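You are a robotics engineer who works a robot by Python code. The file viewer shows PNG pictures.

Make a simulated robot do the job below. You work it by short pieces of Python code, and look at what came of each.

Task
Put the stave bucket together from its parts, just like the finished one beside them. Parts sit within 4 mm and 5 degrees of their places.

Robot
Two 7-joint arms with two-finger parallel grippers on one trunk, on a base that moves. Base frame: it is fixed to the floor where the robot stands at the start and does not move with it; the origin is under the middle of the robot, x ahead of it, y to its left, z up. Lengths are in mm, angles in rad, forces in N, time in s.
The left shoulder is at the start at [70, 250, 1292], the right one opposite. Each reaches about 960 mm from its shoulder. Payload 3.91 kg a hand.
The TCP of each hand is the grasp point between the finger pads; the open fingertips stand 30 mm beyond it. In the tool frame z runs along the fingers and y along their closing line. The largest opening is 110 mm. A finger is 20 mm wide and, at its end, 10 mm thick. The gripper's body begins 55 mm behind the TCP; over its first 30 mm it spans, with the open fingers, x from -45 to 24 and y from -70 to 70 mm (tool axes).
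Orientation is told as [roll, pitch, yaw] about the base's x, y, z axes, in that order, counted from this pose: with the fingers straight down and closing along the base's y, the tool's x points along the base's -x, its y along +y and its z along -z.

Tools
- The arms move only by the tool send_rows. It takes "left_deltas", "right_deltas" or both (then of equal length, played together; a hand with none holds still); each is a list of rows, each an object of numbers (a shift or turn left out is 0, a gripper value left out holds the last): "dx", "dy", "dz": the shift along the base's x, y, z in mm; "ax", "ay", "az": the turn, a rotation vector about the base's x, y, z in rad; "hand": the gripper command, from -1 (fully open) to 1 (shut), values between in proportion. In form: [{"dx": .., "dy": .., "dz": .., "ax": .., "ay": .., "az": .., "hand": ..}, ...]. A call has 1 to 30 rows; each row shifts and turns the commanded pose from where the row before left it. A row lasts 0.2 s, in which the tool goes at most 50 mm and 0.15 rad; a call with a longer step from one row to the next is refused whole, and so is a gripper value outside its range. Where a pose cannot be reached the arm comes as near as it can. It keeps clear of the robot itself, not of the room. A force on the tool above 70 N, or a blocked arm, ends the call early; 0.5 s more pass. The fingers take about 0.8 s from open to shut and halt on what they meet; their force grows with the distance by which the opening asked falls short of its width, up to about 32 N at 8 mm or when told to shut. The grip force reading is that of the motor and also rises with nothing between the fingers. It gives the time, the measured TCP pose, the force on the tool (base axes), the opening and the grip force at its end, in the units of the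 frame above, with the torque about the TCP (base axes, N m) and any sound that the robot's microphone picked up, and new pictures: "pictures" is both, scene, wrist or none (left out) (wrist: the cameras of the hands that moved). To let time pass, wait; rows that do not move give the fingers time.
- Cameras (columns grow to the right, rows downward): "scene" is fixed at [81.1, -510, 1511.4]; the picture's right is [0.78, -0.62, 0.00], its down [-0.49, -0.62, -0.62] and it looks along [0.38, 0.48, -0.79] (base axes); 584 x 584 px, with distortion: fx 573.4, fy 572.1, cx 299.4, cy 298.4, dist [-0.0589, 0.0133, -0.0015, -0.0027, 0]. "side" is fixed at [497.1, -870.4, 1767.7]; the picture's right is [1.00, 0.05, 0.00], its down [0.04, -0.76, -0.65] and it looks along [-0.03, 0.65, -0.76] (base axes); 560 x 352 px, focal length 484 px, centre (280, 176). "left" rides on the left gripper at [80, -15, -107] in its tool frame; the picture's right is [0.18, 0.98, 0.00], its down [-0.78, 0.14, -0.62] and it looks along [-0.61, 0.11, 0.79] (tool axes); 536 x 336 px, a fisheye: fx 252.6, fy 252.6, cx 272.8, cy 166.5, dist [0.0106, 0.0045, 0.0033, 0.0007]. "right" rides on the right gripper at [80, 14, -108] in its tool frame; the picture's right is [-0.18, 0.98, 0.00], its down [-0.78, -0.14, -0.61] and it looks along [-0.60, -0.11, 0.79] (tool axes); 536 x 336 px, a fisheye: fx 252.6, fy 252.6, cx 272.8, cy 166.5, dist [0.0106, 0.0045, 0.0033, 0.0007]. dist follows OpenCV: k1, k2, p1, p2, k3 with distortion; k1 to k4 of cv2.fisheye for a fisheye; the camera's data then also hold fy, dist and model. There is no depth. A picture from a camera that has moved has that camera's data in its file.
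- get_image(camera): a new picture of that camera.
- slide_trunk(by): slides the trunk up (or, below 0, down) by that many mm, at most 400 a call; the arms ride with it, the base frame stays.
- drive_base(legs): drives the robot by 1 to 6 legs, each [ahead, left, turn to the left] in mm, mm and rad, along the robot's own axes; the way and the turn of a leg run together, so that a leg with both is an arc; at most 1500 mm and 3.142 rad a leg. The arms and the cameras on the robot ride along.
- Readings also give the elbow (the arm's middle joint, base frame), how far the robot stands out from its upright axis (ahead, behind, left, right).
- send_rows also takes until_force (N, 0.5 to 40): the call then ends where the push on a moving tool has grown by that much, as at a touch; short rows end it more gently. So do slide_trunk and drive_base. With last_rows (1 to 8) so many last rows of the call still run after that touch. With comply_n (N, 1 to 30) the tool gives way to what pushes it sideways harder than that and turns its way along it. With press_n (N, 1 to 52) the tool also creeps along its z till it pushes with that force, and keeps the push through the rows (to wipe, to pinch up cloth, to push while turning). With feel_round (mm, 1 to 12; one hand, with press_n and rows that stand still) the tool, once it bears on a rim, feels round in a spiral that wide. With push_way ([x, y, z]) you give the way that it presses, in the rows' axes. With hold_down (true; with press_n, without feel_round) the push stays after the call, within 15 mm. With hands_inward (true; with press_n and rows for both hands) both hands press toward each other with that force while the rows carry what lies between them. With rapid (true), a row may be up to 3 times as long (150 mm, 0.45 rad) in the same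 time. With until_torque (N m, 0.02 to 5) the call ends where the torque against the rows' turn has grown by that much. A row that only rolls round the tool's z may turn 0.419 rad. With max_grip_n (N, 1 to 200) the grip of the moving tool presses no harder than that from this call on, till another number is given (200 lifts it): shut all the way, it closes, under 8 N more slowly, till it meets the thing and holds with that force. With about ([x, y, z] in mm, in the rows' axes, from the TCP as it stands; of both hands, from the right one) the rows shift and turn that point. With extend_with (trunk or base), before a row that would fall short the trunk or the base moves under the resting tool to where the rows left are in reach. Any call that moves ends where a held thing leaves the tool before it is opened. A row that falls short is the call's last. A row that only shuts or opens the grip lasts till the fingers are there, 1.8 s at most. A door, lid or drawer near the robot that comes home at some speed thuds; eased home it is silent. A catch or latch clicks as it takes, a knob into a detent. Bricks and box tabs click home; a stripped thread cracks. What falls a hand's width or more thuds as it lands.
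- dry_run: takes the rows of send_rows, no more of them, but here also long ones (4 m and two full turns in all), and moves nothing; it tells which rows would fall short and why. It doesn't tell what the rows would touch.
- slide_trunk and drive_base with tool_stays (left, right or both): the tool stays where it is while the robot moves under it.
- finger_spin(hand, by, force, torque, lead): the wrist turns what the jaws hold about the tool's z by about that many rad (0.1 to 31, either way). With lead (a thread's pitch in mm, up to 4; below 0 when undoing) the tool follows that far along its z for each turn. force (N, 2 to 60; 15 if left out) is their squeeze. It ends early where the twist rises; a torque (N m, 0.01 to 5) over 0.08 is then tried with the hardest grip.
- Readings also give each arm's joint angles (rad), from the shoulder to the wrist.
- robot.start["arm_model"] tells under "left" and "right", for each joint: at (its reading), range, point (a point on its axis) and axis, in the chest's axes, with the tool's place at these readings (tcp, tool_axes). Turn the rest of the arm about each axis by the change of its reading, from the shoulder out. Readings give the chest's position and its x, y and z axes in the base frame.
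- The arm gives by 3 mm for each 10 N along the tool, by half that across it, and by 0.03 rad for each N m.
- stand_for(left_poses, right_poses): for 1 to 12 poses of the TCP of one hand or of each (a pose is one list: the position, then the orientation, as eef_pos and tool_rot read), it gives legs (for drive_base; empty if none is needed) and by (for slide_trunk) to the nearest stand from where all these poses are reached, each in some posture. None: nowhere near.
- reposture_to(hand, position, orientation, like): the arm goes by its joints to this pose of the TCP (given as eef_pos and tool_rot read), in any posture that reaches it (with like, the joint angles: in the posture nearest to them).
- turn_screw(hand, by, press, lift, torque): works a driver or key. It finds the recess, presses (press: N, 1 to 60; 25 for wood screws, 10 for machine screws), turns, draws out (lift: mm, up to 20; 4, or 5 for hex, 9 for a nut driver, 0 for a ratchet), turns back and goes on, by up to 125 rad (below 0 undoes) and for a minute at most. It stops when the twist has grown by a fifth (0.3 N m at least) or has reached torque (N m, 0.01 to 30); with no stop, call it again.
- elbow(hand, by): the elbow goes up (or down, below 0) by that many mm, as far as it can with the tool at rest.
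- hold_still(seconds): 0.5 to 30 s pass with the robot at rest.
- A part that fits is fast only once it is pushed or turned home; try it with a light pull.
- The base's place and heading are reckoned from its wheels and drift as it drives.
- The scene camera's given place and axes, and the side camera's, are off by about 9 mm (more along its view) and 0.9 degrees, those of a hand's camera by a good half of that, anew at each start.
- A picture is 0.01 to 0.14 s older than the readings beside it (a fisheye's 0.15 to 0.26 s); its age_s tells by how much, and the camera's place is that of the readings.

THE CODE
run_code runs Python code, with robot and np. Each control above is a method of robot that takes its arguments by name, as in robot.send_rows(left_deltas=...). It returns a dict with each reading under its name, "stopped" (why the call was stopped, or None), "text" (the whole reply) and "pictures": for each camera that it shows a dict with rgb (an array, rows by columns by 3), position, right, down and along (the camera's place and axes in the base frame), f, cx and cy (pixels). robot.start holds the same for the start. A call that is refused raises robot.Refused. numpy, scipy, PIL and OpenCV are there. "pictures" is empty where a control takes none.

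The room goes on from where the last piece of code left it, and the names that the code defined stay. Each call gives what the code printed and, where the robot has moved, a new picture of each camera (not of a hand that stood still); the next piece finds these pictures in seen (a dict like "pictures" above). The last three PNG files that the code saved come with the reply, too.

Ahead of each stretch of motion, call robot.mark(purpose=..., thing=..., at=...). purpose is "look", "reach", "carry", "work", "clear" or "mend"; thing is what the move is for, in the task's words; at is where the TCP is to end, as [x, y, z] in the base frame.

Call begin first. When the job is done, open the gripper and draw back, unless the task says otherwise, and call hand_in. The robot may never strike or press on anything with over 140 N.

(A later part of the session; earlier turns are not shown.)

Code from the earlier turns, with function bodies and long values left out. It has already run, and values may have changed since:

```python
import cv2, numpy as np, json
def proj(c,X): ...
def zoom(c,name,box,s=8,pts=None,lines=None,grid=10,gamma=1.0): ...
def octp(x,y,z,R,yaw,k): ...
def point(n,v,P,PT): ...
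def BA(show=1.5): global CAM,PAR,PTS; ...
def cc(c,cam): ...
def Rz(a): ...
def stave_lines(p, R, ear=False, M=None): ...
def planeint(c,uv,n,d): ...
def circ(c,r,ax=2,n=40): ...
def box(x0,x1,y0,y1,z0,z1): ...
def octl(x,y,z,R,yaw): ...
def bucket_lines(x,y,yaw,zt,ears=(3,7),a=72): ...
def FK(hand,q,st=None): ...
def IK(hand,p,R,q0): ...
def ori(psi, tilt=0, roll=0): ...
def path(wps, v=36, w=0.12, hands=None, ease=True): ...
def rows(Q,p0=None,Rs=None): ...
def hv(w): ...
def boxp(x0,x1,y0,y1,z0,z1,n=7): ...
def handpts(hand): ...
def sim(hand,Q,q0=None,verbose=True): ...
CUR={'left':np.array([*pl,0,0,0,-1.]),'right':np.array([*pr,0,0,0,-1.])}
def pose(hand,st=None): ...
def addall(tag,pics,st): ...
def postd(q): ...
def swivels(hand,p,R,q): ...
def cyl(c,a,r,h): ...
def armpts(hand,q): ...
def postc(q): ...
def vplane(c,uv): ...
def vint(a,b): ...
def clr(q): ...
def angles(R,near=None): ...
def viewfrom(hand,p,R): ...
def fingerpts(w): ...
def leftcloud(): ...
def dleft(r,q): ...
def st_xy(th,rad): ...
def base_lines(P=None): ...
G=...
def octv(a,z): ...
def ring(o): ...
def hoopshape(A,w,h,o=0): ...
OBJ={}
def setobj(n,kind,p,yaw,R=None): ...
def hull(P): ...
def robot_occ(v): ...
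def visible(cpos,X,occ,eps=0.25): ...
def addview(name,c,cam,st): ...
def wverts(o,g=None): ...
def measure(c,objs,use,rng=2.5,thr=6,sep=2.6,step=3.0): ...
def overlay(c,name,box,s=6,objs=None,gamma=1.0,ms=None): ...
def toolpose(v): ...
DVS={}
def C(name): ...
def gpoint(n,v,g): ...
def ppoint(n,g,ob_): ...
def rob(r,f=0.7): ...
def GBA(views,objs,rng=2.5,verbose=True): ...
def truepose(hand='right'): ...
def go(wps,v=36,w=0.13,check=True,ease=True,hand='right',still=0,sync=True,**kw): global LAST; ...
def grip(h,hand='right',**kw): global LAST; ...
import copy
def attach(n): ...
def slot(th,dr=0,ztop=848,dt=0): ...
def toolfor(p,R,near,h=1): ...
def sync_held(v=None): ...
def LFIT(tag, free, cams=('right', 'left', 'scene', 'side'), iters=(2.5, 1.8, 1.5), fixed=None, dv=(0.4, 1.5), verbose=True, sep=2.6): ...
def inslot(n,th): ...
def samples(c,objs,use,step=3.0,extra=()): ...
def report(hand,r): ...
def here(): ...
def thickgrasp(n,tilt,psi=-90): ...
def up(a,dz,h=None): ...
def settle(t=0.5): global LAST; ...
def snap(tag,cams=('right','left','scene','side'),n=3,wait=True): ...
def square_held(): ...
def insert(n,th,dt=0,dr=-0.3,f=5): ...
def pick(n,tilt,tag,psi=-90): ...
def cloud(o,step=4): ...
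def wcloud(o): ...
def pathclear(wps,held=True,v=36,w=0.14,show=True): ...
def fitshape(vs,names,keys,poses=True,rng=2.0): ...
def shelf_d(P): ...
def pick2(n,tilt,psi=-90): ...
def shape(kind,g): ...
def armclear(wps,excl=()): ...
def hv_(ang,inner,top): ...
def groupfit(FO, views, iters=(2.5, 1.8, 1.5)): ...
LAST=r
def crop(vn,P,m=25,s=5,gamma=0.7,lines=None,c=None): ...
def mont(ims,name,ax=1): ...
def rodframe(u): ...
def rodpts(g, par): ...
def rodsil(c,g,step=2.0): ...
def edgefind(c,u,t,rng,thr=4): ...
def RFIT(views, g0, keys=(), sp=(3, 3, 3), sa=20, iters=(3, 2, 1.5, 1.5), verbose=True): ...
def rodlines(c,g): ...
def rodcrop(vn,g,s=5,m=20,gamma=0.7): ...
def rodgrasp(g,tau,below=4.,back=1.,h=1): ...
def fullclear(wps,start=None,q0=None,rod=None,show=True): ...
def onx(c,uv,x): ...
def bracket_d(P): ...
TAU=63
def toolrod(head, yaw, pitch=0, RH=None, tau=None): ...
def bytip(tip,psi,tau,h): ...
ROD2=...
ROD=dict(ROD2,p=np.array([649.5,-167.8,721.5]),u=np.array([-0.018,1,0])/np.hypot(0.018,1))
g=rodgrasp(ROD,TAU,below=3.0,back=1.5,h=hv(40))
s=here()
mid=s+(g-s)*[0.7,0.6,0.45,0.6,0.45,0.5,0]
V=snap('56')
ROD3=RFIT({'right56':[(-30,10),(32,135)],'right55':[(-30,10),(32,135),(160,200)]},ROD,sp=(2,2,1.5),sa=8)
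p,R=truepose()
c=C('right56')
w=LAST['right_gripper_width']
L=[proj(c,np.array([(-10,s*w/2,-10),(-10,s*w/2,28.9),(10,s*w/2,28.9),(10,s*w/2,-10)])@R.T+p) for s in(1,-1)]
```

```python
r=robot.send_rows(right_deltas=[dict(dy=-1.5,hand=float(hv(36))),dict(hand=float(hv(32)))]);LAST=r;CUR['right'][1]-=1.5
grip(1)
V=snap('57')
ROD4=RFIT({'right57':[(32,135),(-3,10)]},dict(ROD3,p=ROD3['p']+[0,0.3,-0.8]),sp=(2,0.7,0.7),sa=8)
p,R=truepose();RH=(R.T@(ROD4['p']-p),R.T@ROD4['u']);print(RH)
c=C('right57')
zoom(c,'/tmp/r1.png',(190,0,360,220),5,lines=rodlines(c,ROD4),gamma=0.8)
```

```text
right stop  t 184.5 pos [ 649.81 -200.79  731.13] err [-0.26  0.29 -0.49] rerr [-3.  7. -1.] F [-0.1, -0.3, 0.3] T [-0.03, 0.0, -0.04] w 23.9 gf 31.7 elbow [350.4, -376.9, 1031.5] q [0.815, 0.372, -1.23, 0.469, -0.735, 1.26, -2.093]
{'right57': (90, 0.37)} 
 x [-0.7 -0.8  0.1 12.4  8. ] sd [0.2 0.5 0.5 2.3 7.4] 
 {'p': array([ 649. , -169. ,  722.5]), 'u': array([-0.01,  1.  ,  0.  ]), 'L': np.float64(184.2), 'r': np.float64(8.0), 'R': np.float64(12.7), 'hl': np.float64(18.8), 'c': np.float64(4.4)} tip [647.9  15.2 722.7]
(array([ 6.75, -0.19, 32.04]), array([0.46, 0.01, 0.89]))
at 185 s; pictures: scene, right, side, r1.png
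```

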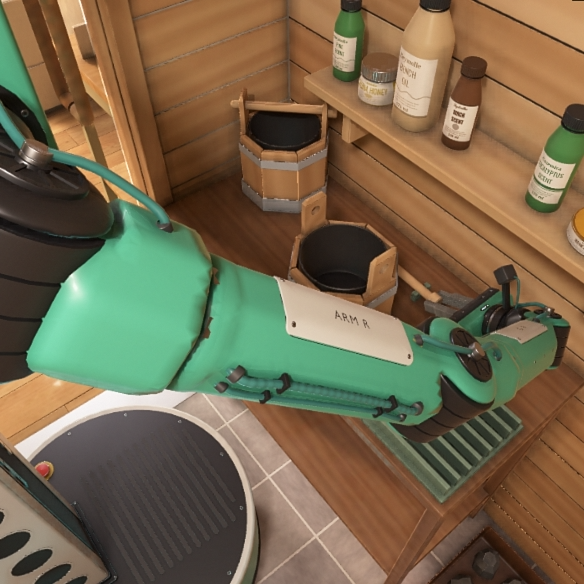

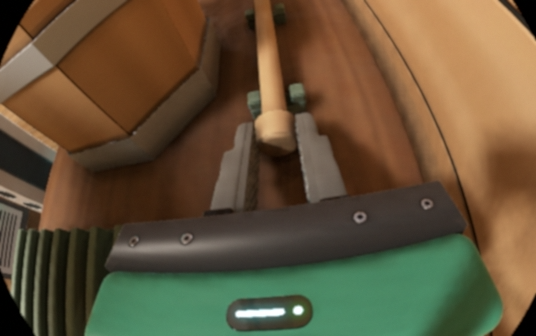

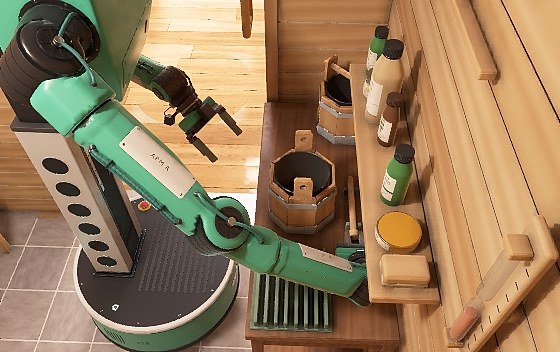

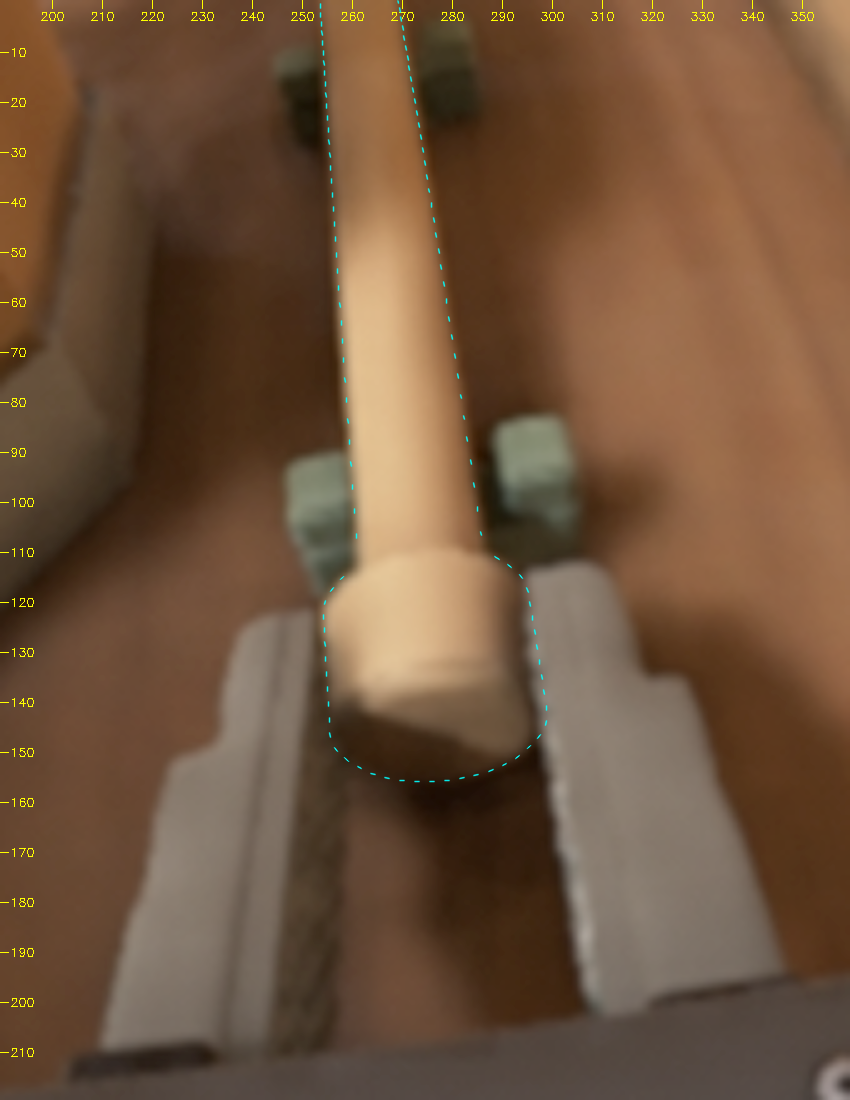

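```python
HB=np.array([511.2,-163.9,891.4]);HA=np.array([509.5,-7.0,891.2]);ua=(HA-HB)/np.linalg.norm(HA-HB);yawH=np.degrees(np.arctan2(-ua[0],ua[1]));print(yawH)
H0=ROD4['p']
WOUT=[toolrod(H0+[0,0,17],0,3.5),toolrod([628,-180,755],-9,5),toolrod([582,-250,812],-21,6),toolrod([535,-342,882],-20,3),toolrod([515,-374,893],-5),toolrod(HB-ua*(184.2+12),yawH)]
Q2,o2,out2=fullclear(WOUT,rod=RH)
print(out2[::2,1:].round().astype(int).T)
assert out2[:-3,9].min()>8 and out2[:,4:6].min()>15
robot.mark(purpose='carry',thing='handle rod',at=[round(float(v)) for v in WOUT[-1][:3]])
go(WOUT,v=26,w=0.09)
def heldrod():
    p,R=truepose();return dict(ROD,p=p+R@RH[0],u=R@RH[1])
V=snap('58');g_=heldrod();print(g_['p'],g_['u'],g_['p']+g_['u']*g_['L'])
mont([rodcrop('left58',g_,6,22),rodcrop('side58',g_,6,25)],'/tmp/r1.png',1)
zoom(C('right58'),'/tmp/r2.png',(190,0,360,180),5,lines=rodlines(C('right58'),g_),gamma=0.8)
mont([rodcrop('scene58',g_,5,25)],'/tmp/r3.png',1)
```

```text
0.6207712803386464
ikerr 0.1 {'hand-obj': 10.0, 'arm-obj': 49.0, 'hand-shelf': 48.0, 'arm-shelf': 64.0, 'bracket': 20.0, 'table': 6.0, 'wall': 35.0, 'left': 293.0, 'rod-obj': 5.0} 
   elbow [ 186. -605. 1145.] q [ 0.63  1.14 -1.05  1.36 -0.68  1.24 -1.89] qmin [ 0.47  0.37 -1.23  0.46 -0.74  0.75 -2.1 ] qmax [ 0.82  1.21 -1.    1.52 -0.5   1.27 -1.86]
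[[ 10  19  15  32  47  66  87 108 127 140 145 146]
 [ 56  58  49  65  84 103 128 157 188 218 236 237]
 [ 88  72  63  49  50  52  60  72  79  76  72  62]
 [ 65  67  88  94  97  96  96  99 108 109  93  72]
 [ 22  20  38  56  69  69  70  76  88  96  96  89]
 [  6  29  40  59  78  97 118 139 158 171 176 177]
 [ 35  43  72  99 119 136 150 162 174 181 179 174]
 [293 317 333 320 317 323 326 332 343 354 354 353]
 [ 42  43  34  29  27  25  27  34  50  43  22  12]]
n 17 err 0.0000 shelf hand 48 wrist 66 post 713 elbow [ 185. -605. 1145.] q [ 0.63  1.14 -1.05  1.36 -0.68  1.24 -1.89] j7 -2.09 -1.86
right stop  t 188.8 pos [ 514.46 -390.59  900.71] err [0.24 1.06 0.38] rerr [ 3. -2.  3.] F [0.5, -0.4, -0.8] T [-0.02, -0.01, 0.01] w 23.9 gf 32.5 elbow [186.4, -607.8, 1144.7] q [0.632, 1.138, -1.066, 1.367, -0.67, 1.239, -1.897]
[ 513.36 -359.14  891.96] [-0.01  1.    0.  ] [ 511.1  -174.95  892.62]
at 189 s; pictures: scene, right, side, r1.png, r2.png, r3.png
```

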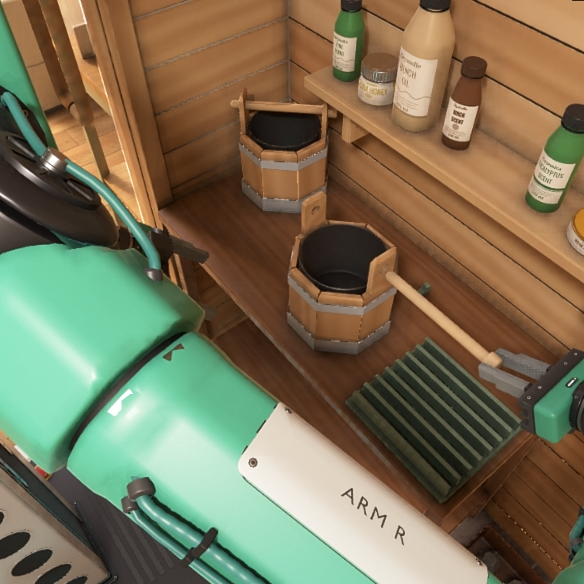

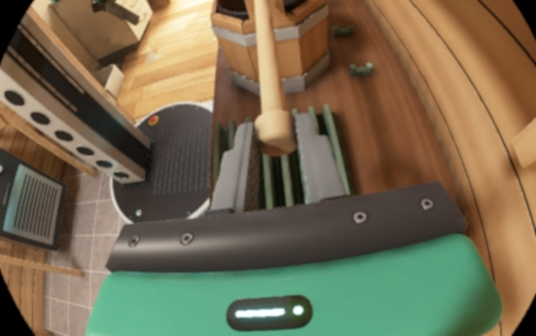

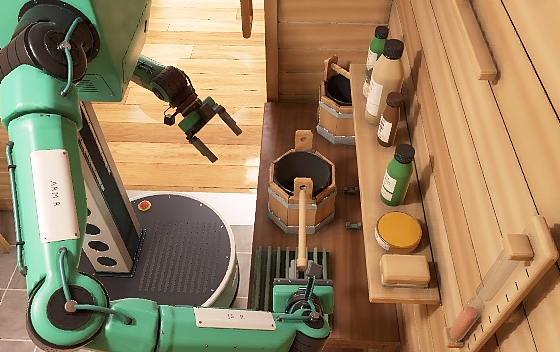

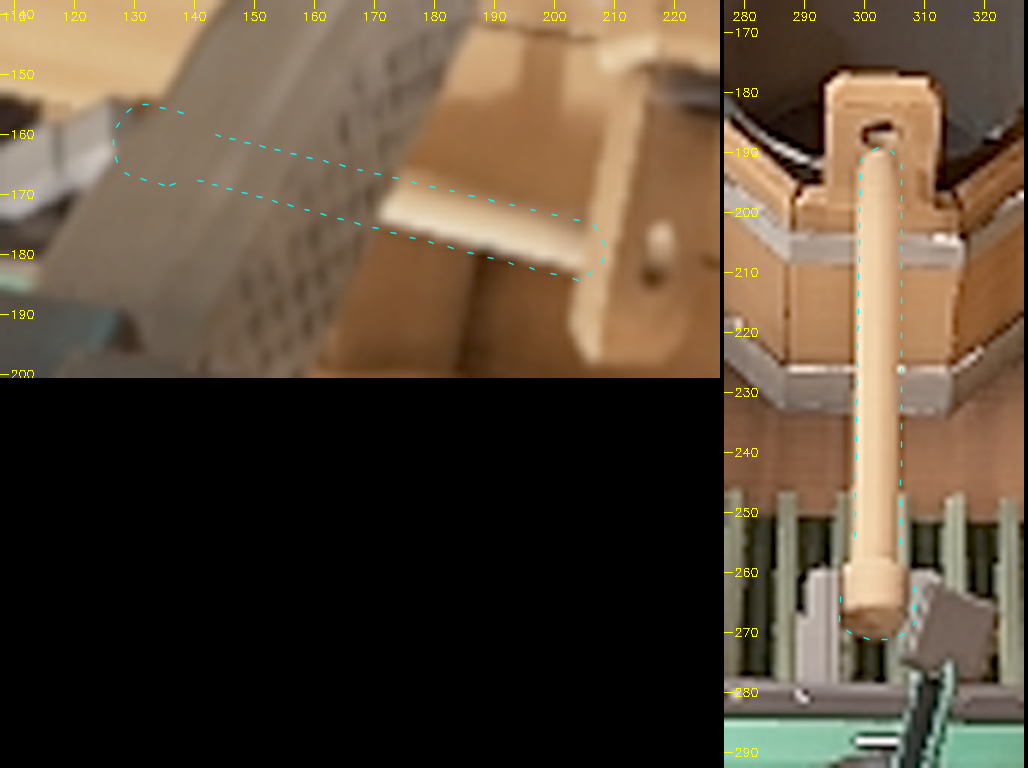

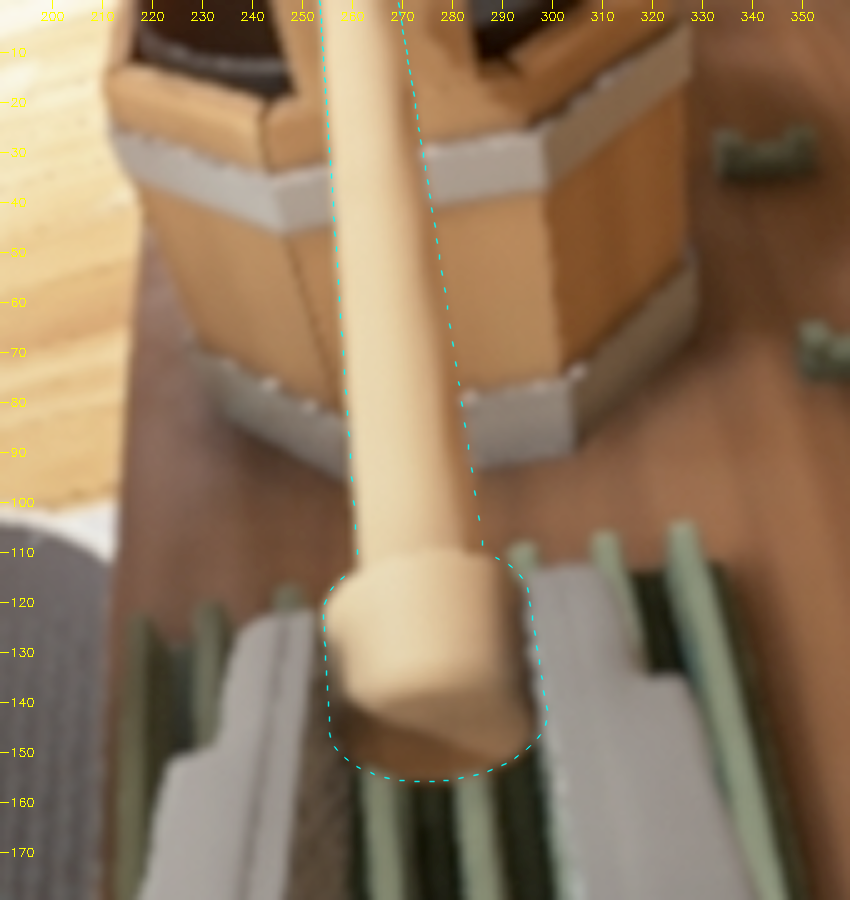

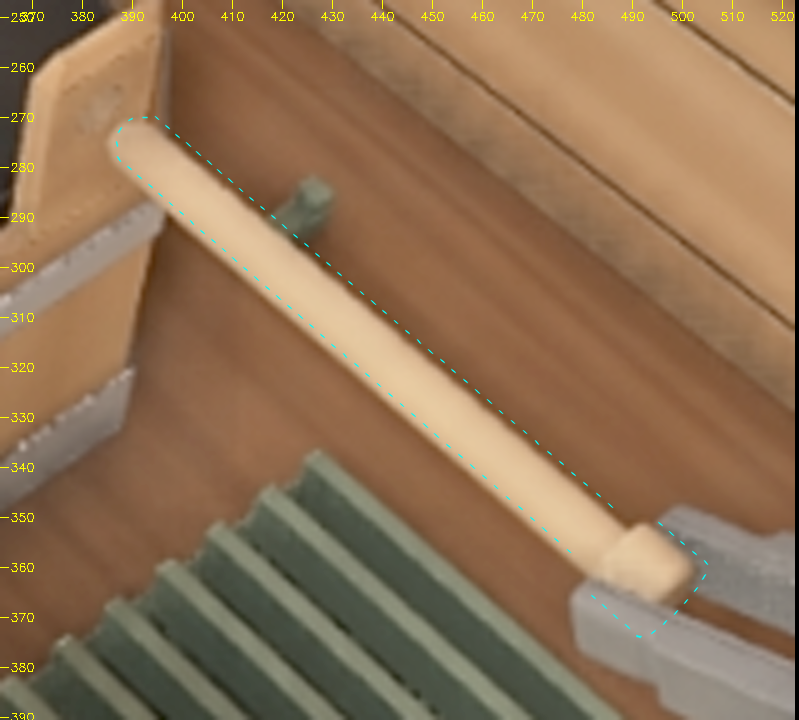

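```python
V=LFIT('58',{'A3':(0.4,4),'B3':(0.4,4)},iters=(2.5,1.8,1.5),dv=(0.8,3))
for n in ('A3','B3'):
    o=OBJ[n];print(n,'hole in/out',(o['p']+o['R']@[0,0,G['hole']]).round(1),(o['p']+o['R']@[9.1,0,G['hole']]).round(1))
gA=RFIT({'left58':[(100,165)],'side58':[(4,200)],'scene58':[(4,200)]},g_,sp=(2,2,2),sa=12)
gB=RFIT({'left58':[(100,165)],'side58':[(4,200)],'scene58':[(4,200)],'right58':[(-3,150)]},g_,sp=(2,2,2),sa=12)
mont([rodcrop('left58',gB,6,22),rodcrop('side58',gB,6,25)],'/tmp/r1.png',1)
mont([rodcrop('scene58',gB,7,15)],'/tmp/r3.png',1)
```

```text
{'ri:base': (31, 0.27), 'ri:B3': (28, 0.6), 'le:base': (63, 0.19), 'le:A3': (55, 0.19), 'le:B3': (42, 0.28), 'sc:base': (43, 0.1), 'sc:A3': (50, 0.19), 'sc:B3': (43, 0.45), 'si:base': (25, 0.13), 'si:A3': (24, 0.15), 'si:B3': (30, 0.27)}
A3 moved [-0.   0.   0.  -0.2  0.  -1.2] sd [0.3 0.2 0.4 2.7 3.8 3.5]
B3 moved [-0.3 -0.   0.1  0.7  0.4 -0.6] sd [0.2 0.3 0.4 3.3 3.1 3.8]
views {'right58': [-0.2, -0.1, 0.4, 0.3, 1.7, 0.1], 'left58': [-0.5, 0.3, 0.4, 0.9, 0.1, 0.5], 'scene58': [0.2, 0.1, 0.2, 0.0, 0.1, -0.8], 'side58': [0.0, -0.0, -0.1, 0.0, 0.1, -0.4]}
A3 hole in/out [509.5  -6.9 891.2] [509.5   2.2 891.1]
B3 hole in/out [ 510.9 -154.9  891.7] [ 510.9 -164.   891.5]
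{'left58': (17, 0.11), 'side58': (67, 0.35), 'scene58': (130, 0.06)} 
 x [-1.2  0.4 -1.8 -4.5  1.6] sd [0.5 0.7 0.7 4.1 5.9] 
 {'p': array([ 512.2, -358.8,  890.1]), 'u': array([-0.02,  1.  ,  0.01]), 'L': np.float64(184.2), 'r': np.float64(8.0), 'R': np.float64(12.7), 'hl': np.float64(18.8), 'c': np.float64(4.4)} tip [ 509.1 -174.6  891.1]
{'left58': (17, 0.65), 'side58': (68, 0.25), 'scene58': (129, 0.08), 'right58': (94, 0.18)} 
 x [-0.9  1.3 -2.3 -1.1 -2.9] sd [0.1 0.4 0.3 1.5 3.1] 
 {'p': array([ 512.5, -357.9,  889.7]), 'u': array([-0.01,  1.  ,  0.  ]), 'L': np.float64(184.2), 'r': np.float64(8.0), 'R': np.float64(12.7), 'hl': np.float64(18.8), 'c': np.float64(4.4)} tip [ 510.  -173.7  889.8]
at 189 s; pictures: r1.png, r3.png
```

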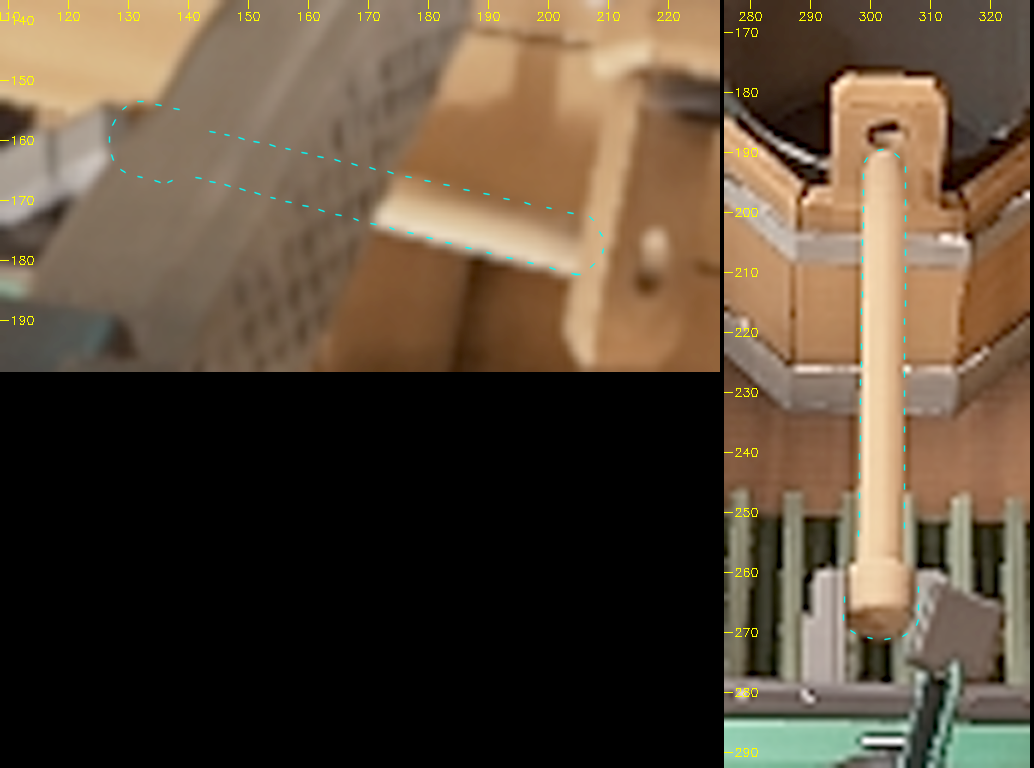

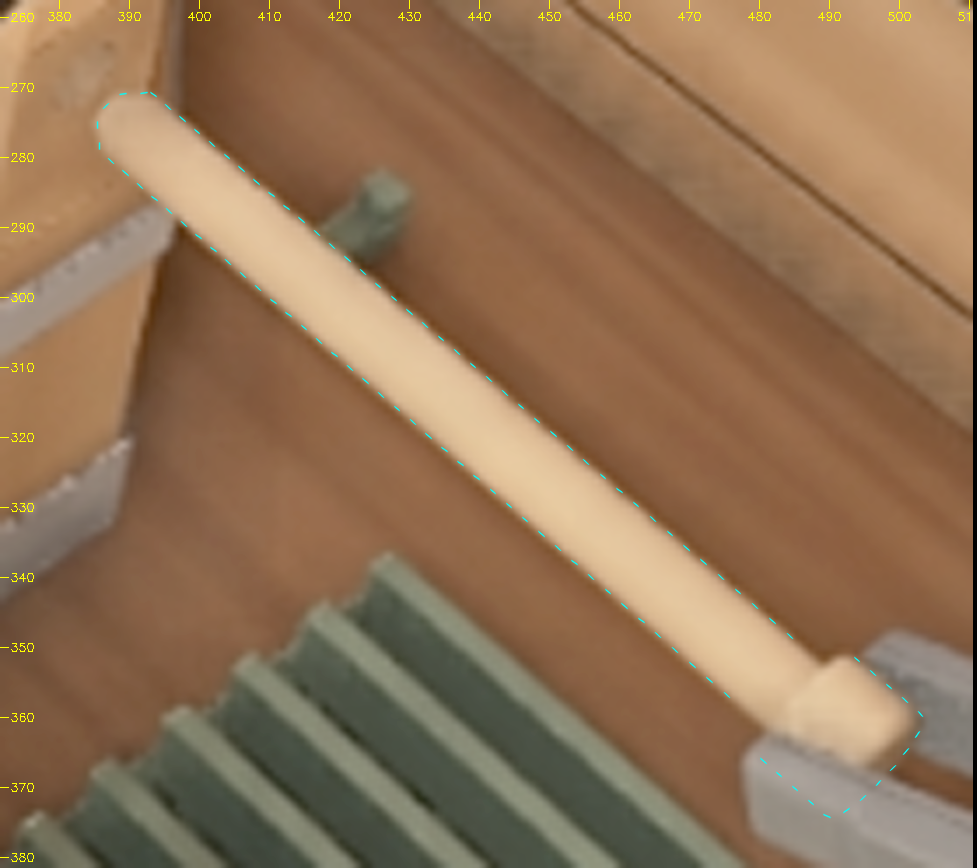

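```python
def setrod(head,tip):
    global RH
    p,R=truepose();u=np.array(tip,float)-head;u/=np.linalg.norm(u);RH=(R.T@(np.array(head,float)-p),R.T@u)
setrod(np.array([512.3,-358.4,890.0]),np.array([509.6,-174.3,890.7]));print(RH)
HB=np.array([510.9,-164.0,891.5]);HA=np.array([509.5,-6.9,891.2]);ua=(HA-HB)/np.linalg.norm(HA-HB);yawH=np.degrees(np.arctan2(-ua[0],ua[1]))
def rodat(s_,d=(0,0,0)): return toolrod(HB+ua*(s_-184.2)+d,yawH,-0.05)
a=rodat(-5,(-0.3,0,-0.1));b=rodat(15,(-0.3,0,-0.1));print(here(),a)
robot.mark(purpose='work',thing='handle rod',at=[round(float(v)) for v in rodat(184.2)[:3]])
go([a,b],v=2.5,w=0.03,until_force=3)
g_=heldrod();print(g_['p'],g_['u']*1000,g_['p']+g_['u']*g_['L'])
```

```text
(array([ 5.35, -1.23, 33.61]), array([0.46, 0.01, 0.89]))
[ 514.27 -390.73  900.52  -88.42   62.95   -0.27    1.  ] [ 514.09 -385.49  902.43  -88.99   62.68    0.      1.  ]
n 12 err 0.0001 shelf hand 58 wrist 65 post 877 elbow [ 187. -604. 1144.] q [ 0.63  1.13 -1.07  1.43 -0.69  1.18 -1.85] j7 -1.89 -1.85
right stop  t 192.6 pos [ 514.11 -366.19  902.07] err [ 0.19 -0.71 -0.32] rerr [ 3. -0.  6.] F [0.4, -0.1, -0.2] T [-0.04, -0.01, -0.03] w 23.9 gf 32.1 elbow [187.6, -603.6, 1143.0] q [0.632, 1.129, -1.068, 1.421, -0.688, 1.187, -1.857]
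[ 512.1  -333.88  891.52] [-15.32 999.88   2.56] [ 509.27 -149.69  891.99]
at 193 s; pictures: scene, right, side
```

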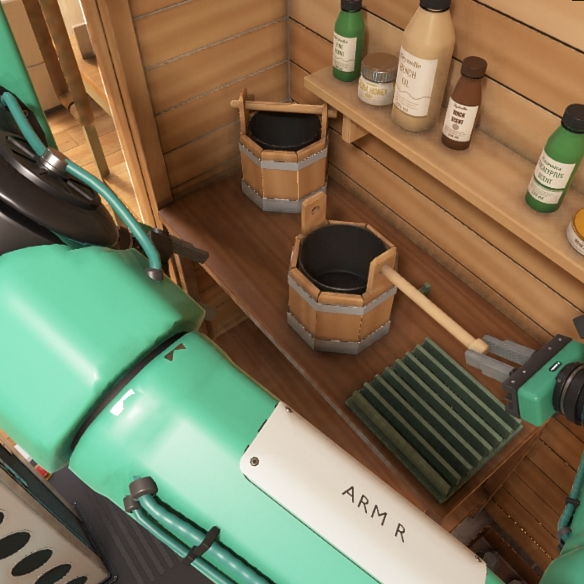

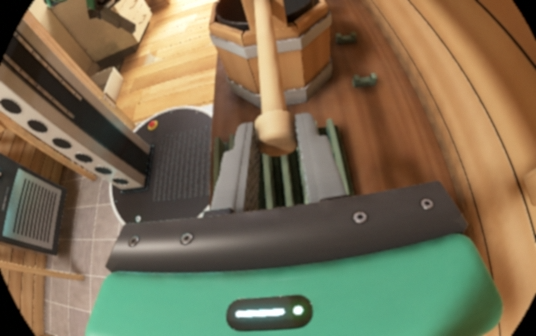

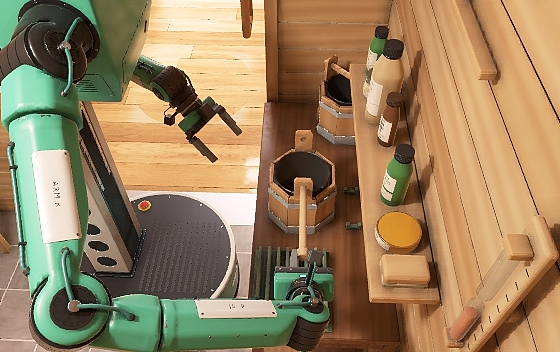

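```python
go([rodat(30),rodat(105)],v=6,w=0.03,until_force=3)
def rodcheck(tag,s_):
    V=snap(tag);g_=heldrod();print('kin',g_['p'].round(1),(g_['p']+g_['u']*g_['L']).round(1),'F',LAST['right_mean force'],LAST['right_wrist_torque'])
    V=LFIT(tag,{'A3':(0.4,4),'B3':(0.4,4)},iters=(2.5,1.8,1.5),dv=(0.8,3),verbose=False);print({k:DVS[k+tag].round(1).tolist() for k in V})
    for n in ('A3','B3'):
        o=OBJ[n];print(n,'hole in/out',(o['p']+o['R']@[0,0,G['hole']]).round(1),(o['p']+o['R']@[9.1,0,G['hole']]).round(1))
    e=184.2-s_
    vs={'left'+tag:[(max(4,e-75),e-12),(e+30,200)],'side'+tag:[(4,e-4),(e+45,200)],'scene'+tag:[(4,e-6),(e+45,200)]}
    gA=RFIT(vs,g_,sp=(2,2,2),sa=12);vs['right'+tag]=[(-3,e-8),(e+45,150)]
    gB=RFIT(vs,g_,sp=(2,2,2),sa=12)
    mont([rodcrop('left'+tag,gB,6,22),rodcrop('side'+tag,gB,6,25)],'/tmp/r1.png',1)
    zoom(C('right'+tag),'/tmp/r2.png',(190,0,360,180),5,lines=rodlines(C('right'+tag),gB),gamma=0.8)
    mont([rodcrop('scene'+tag,gB,7,25)],'/tmp/r3.png',1)
    return gA,gB
gA,gB=rodcheck('59',105)
```

```text
n 17 err 0.0000 shelf hand 58 wrist 67 post 787 elbow [ 204. -590. 1126.] q [ 0.65  1.06 -1.11  1.58 -0.78  1.   -1.71] j7 -1.85 -1.71
right stop  t 196.8 pos [ 514.93 -274.79  903.79] err [1.52 0.7  1.47] rerr [ 0. -0. -6.] F [-0.6, 0.0, -0.1] T [-0.05, 0.0, 0.04] w 23.9 gf 32.1 elbow [205.7, -592.2, 1130.4] q [0.665, 1.066, -1.129, 1.581, -0.766, 0.988, -1.709]
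kin [ 513.3 -242.6  893.2] [512.9 -58.4 893.1] F [-0.4, -0.14, -0.47] [-0.03, -0.04, 0.06]
{'right': [-0.8, -0.0, 1.5, 0.1, 0.6, 1.1], 'left': [-0.4, 0.2, 0.1, 1.2, 2.0, -3.1], 'scene': [0.4, 0.3, 0.3, -0.1, 0.3, -2.1], 'side': [0.0, -0.1, -0.0, -0.2, 0.3, -0.7]}
A3 hole in/out [509.4  -6.9 891.3] [509.3   2.2 891.2]
B3 hole in/out [ 511.8 -153.9  892.2] [ 511.8 -163.   892.1]
{'left59': (52, 0.13), 'side59': (43, 0.23), 'scene59': (83, 0.15)} 
 x [-0.9  0.   0.6  3.5 -8.2] sd [0.4 0.6 0.4 3.3 3.4] 
 {'p': array([ 512.4, -242.6,  893.8]), 'u': array([ 0.  ,  1.  , -0.01]), 'L': np.float64(184.2), 'r': np.float64(8.0), 'R': np.float64(12.7), 'hl': np.float64(18.8), 'c': np.float64(4.4)} tip [512.6 -58.4 892.2]
{'left59': (51, 0.25), 'side59': (43, 0.17), 'scene59': (82, 0.18), 'right59': (73, 0.2)} 
 x [-0.2 -0.1 -0.  -0.5 -4.1] sd [0.1 0.4 0.3 1.6 2.6] 
 {'p': array([ 513.1, -242.7,  893.1]), 'u': array([-0.,  1., -0.]), 'L': np.float64(184.2), 'r': np.float64(8.0), 'R': np.float64(12.7), 'hl': np.float64(18.8), 'c': np.float64(4.4)} tip [512.6 -58.5 892.3]
at 197 s; pictures: scene, right, side, r1.png, r2.png, r3.png
```

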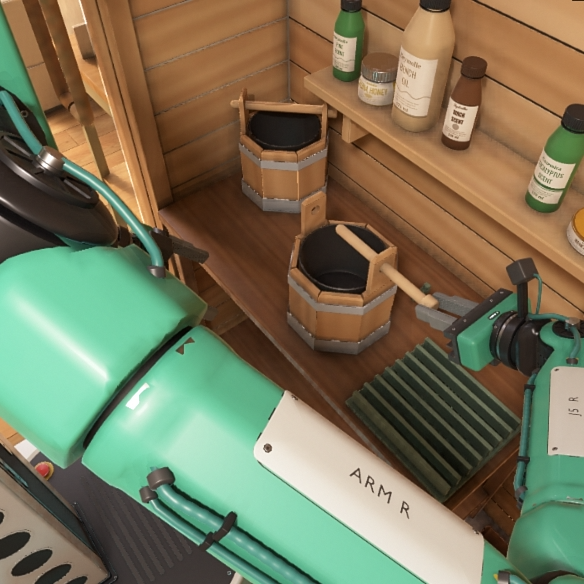

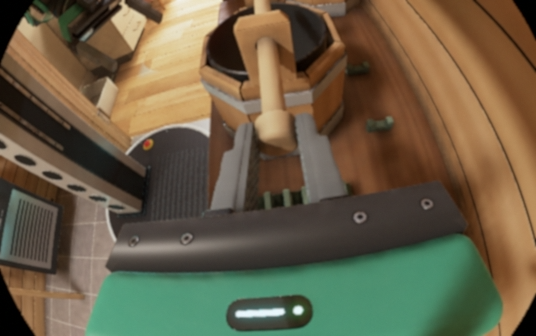

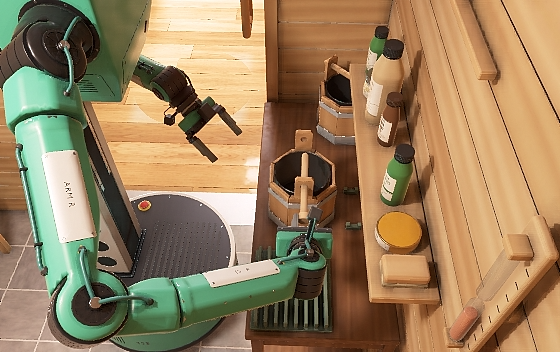

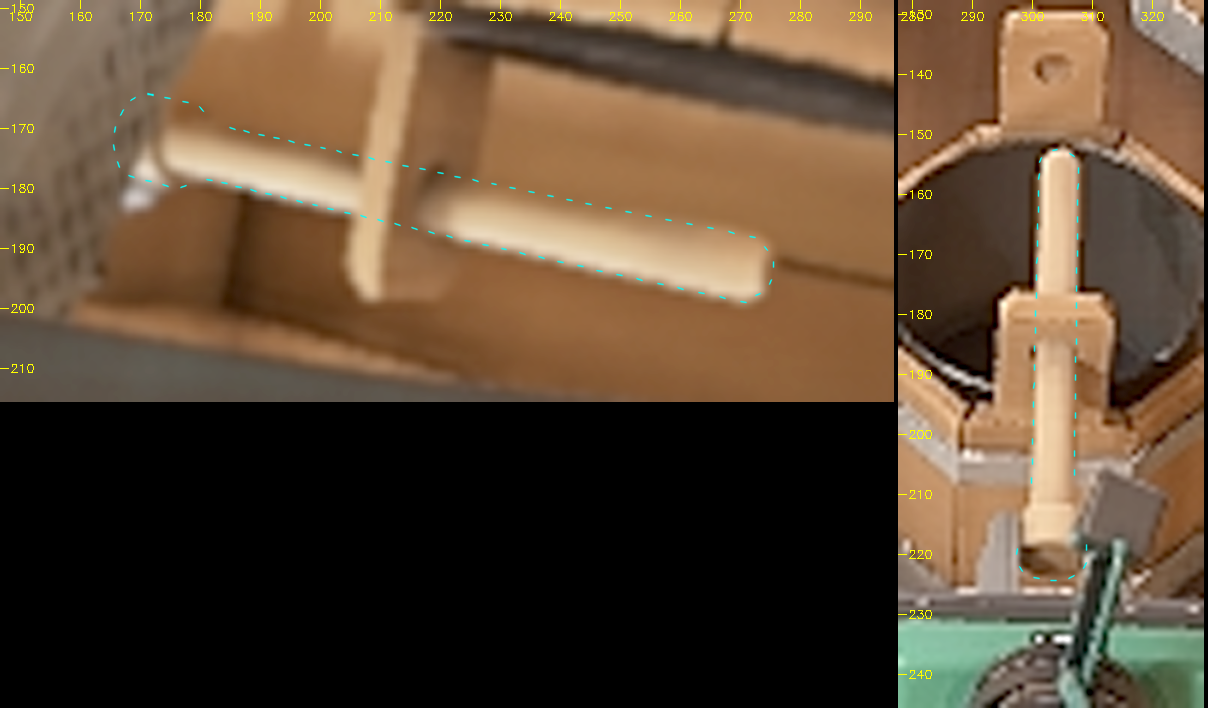

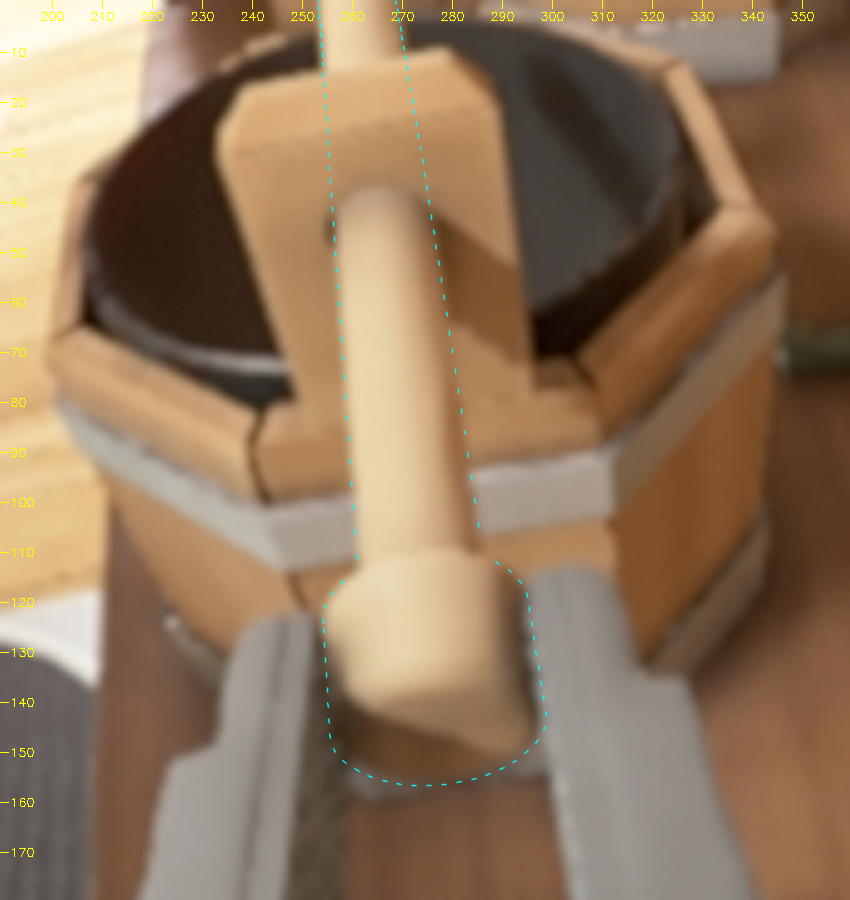

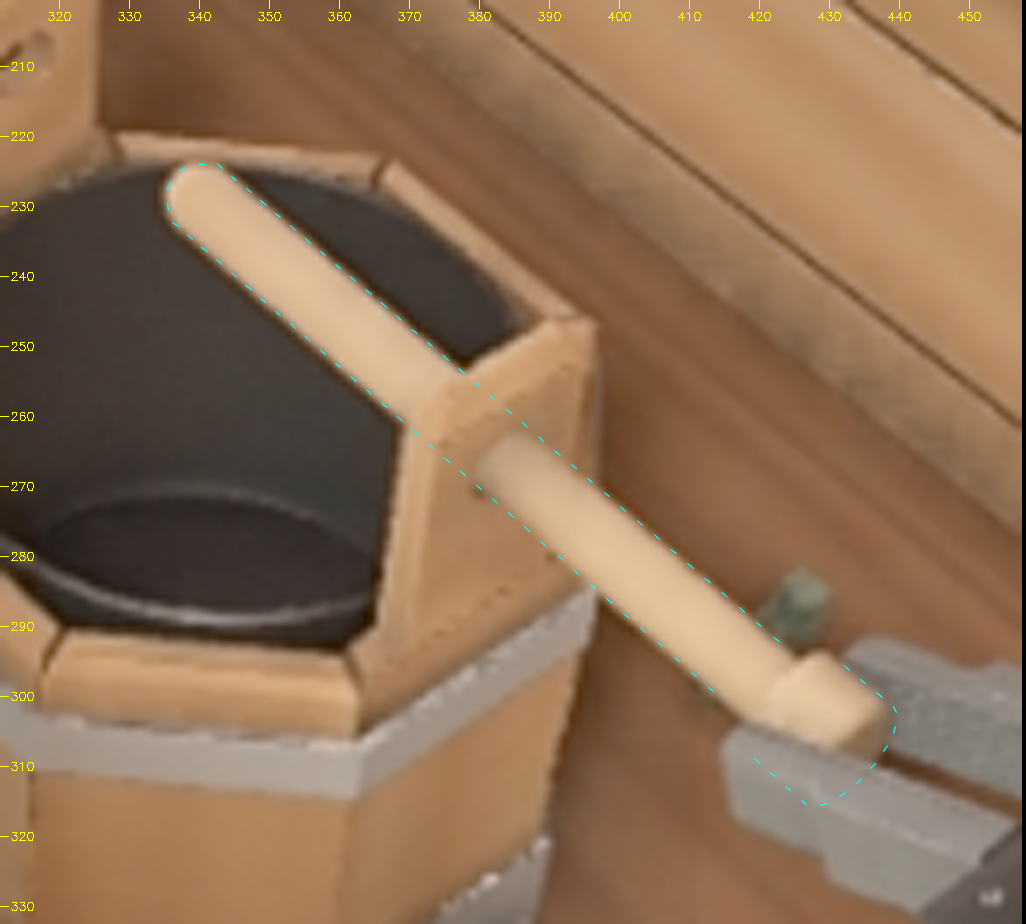

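```python
setrod(np.array([512.8,-242.6,893.4]),np.array([512.6,-58.4,892.3]))
HB=np.array([511.0,-164.0,891.5]);HA=np.array([509.4,-6.9,891.2]);ua=(HA-HB)/np.linalg.norm(HA-HB);yawH=np.degrees(np.arctan2(-ua[0],ua[1]))
def rodat(s_,d=(0,0,0),dy=0,dp=0): return toolrod(HB+ua*(s_-184.2)+d,yawH+dy,-0.1+dp)
go([rodat(120,(0.3,0,0.3),-0.08),rodat(150,(0.3,0,0.3),-0.08)],v=5,w=0.03,until_force=3)
gA,gB=rodcheck('60',150)
```

```text
n 10 err 0.0001 shelf hand 56 wrist 72 post 743 elbow [ 220. -579. 1117.] q [ 0.69  1.01 -1.16  1.62 -0.82  0.92 -1.64] j7 -1.71 -1.64
right stop  t 199.8 pos [ 511.34 -229.56  901.84] err [-2.71  1.   -0.3 ] rerr [-4.  2. -0.] F [0.4, 0.7, -0.1] T [-0.02, 0.0, -0.02] w 23.9 gf 31.9 elbow [218.5, -578.7, 1117.1] q [0.679, 1.014, -1.154, 1.632, -0.829, 0.915, -1.634]
kin [ 508.8 -197.2  891.3] [507.2 -13.  890.3] F [0.37, 0.23, 0.17] [-0.01, 0.01, 0.01]
{'right': [1.0, 0.1, 0.9, -0.3, -0.4, -0.8], 'left': [-0.5, 0.3, 0.4, 0.8, 0.9, -1.6], 'scene': [0.4, 0.3, 0.1, -0.0, 0.2, -1.3], 'side': [0.0, -0.0, -0.0, 0.1, 0.2, -0.8]}
A3 hole in/out [509.4  -6.7 891.4] [509.3   2.4 891.3]
B3 hole in/out [ 511.1 -153.7  892.5] [ 511.1 -162.8  892.4]
{'left60': (59, 0.12), 'side60': (40, 0.22), 'scene60': (77, 0.21)} 
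 x [ 1.5  0.2  0.7  1.6 -4. ] sd [0.5 0.7 0.5 4.3 3.9] 
 {'p': array([ 510.4, -197. ,  892. ]), 'u': array([-0.01,  1.  , -0.01]), 'L': np.float64(184.2), 'r': np.float64(8.0), 'R': np.float64(12.7), 'hl': np.float64(18.8), 'c': np.float64(4.4)} tip [509.  -12.8 890.2]
{'left60': (56, 0.25), 'side60': (41, 0.12), 'scene60': (76, 0.32), 'right60': (75, 0.37)} 
 x [ 2.4 -0.7  0.1 -2.1  0.2] sd [0.1 0.4 0.4 1.6 3.1] 
 {'p': array([ 511.2, -197.9,  891.4]), 'u': array([-0.01,  1.  , -0.01]), 'L': np.float64(184.2), 'r': np.float64(8.0), 'R': np.float64(12.7), 'hl': np.float64(18.8), 'c': np.float64(4.4)} tip [509.2 -13.7 890.4]
at 200 s; pictures: scene, right, side, r1.png, r2.png, r3.png
```

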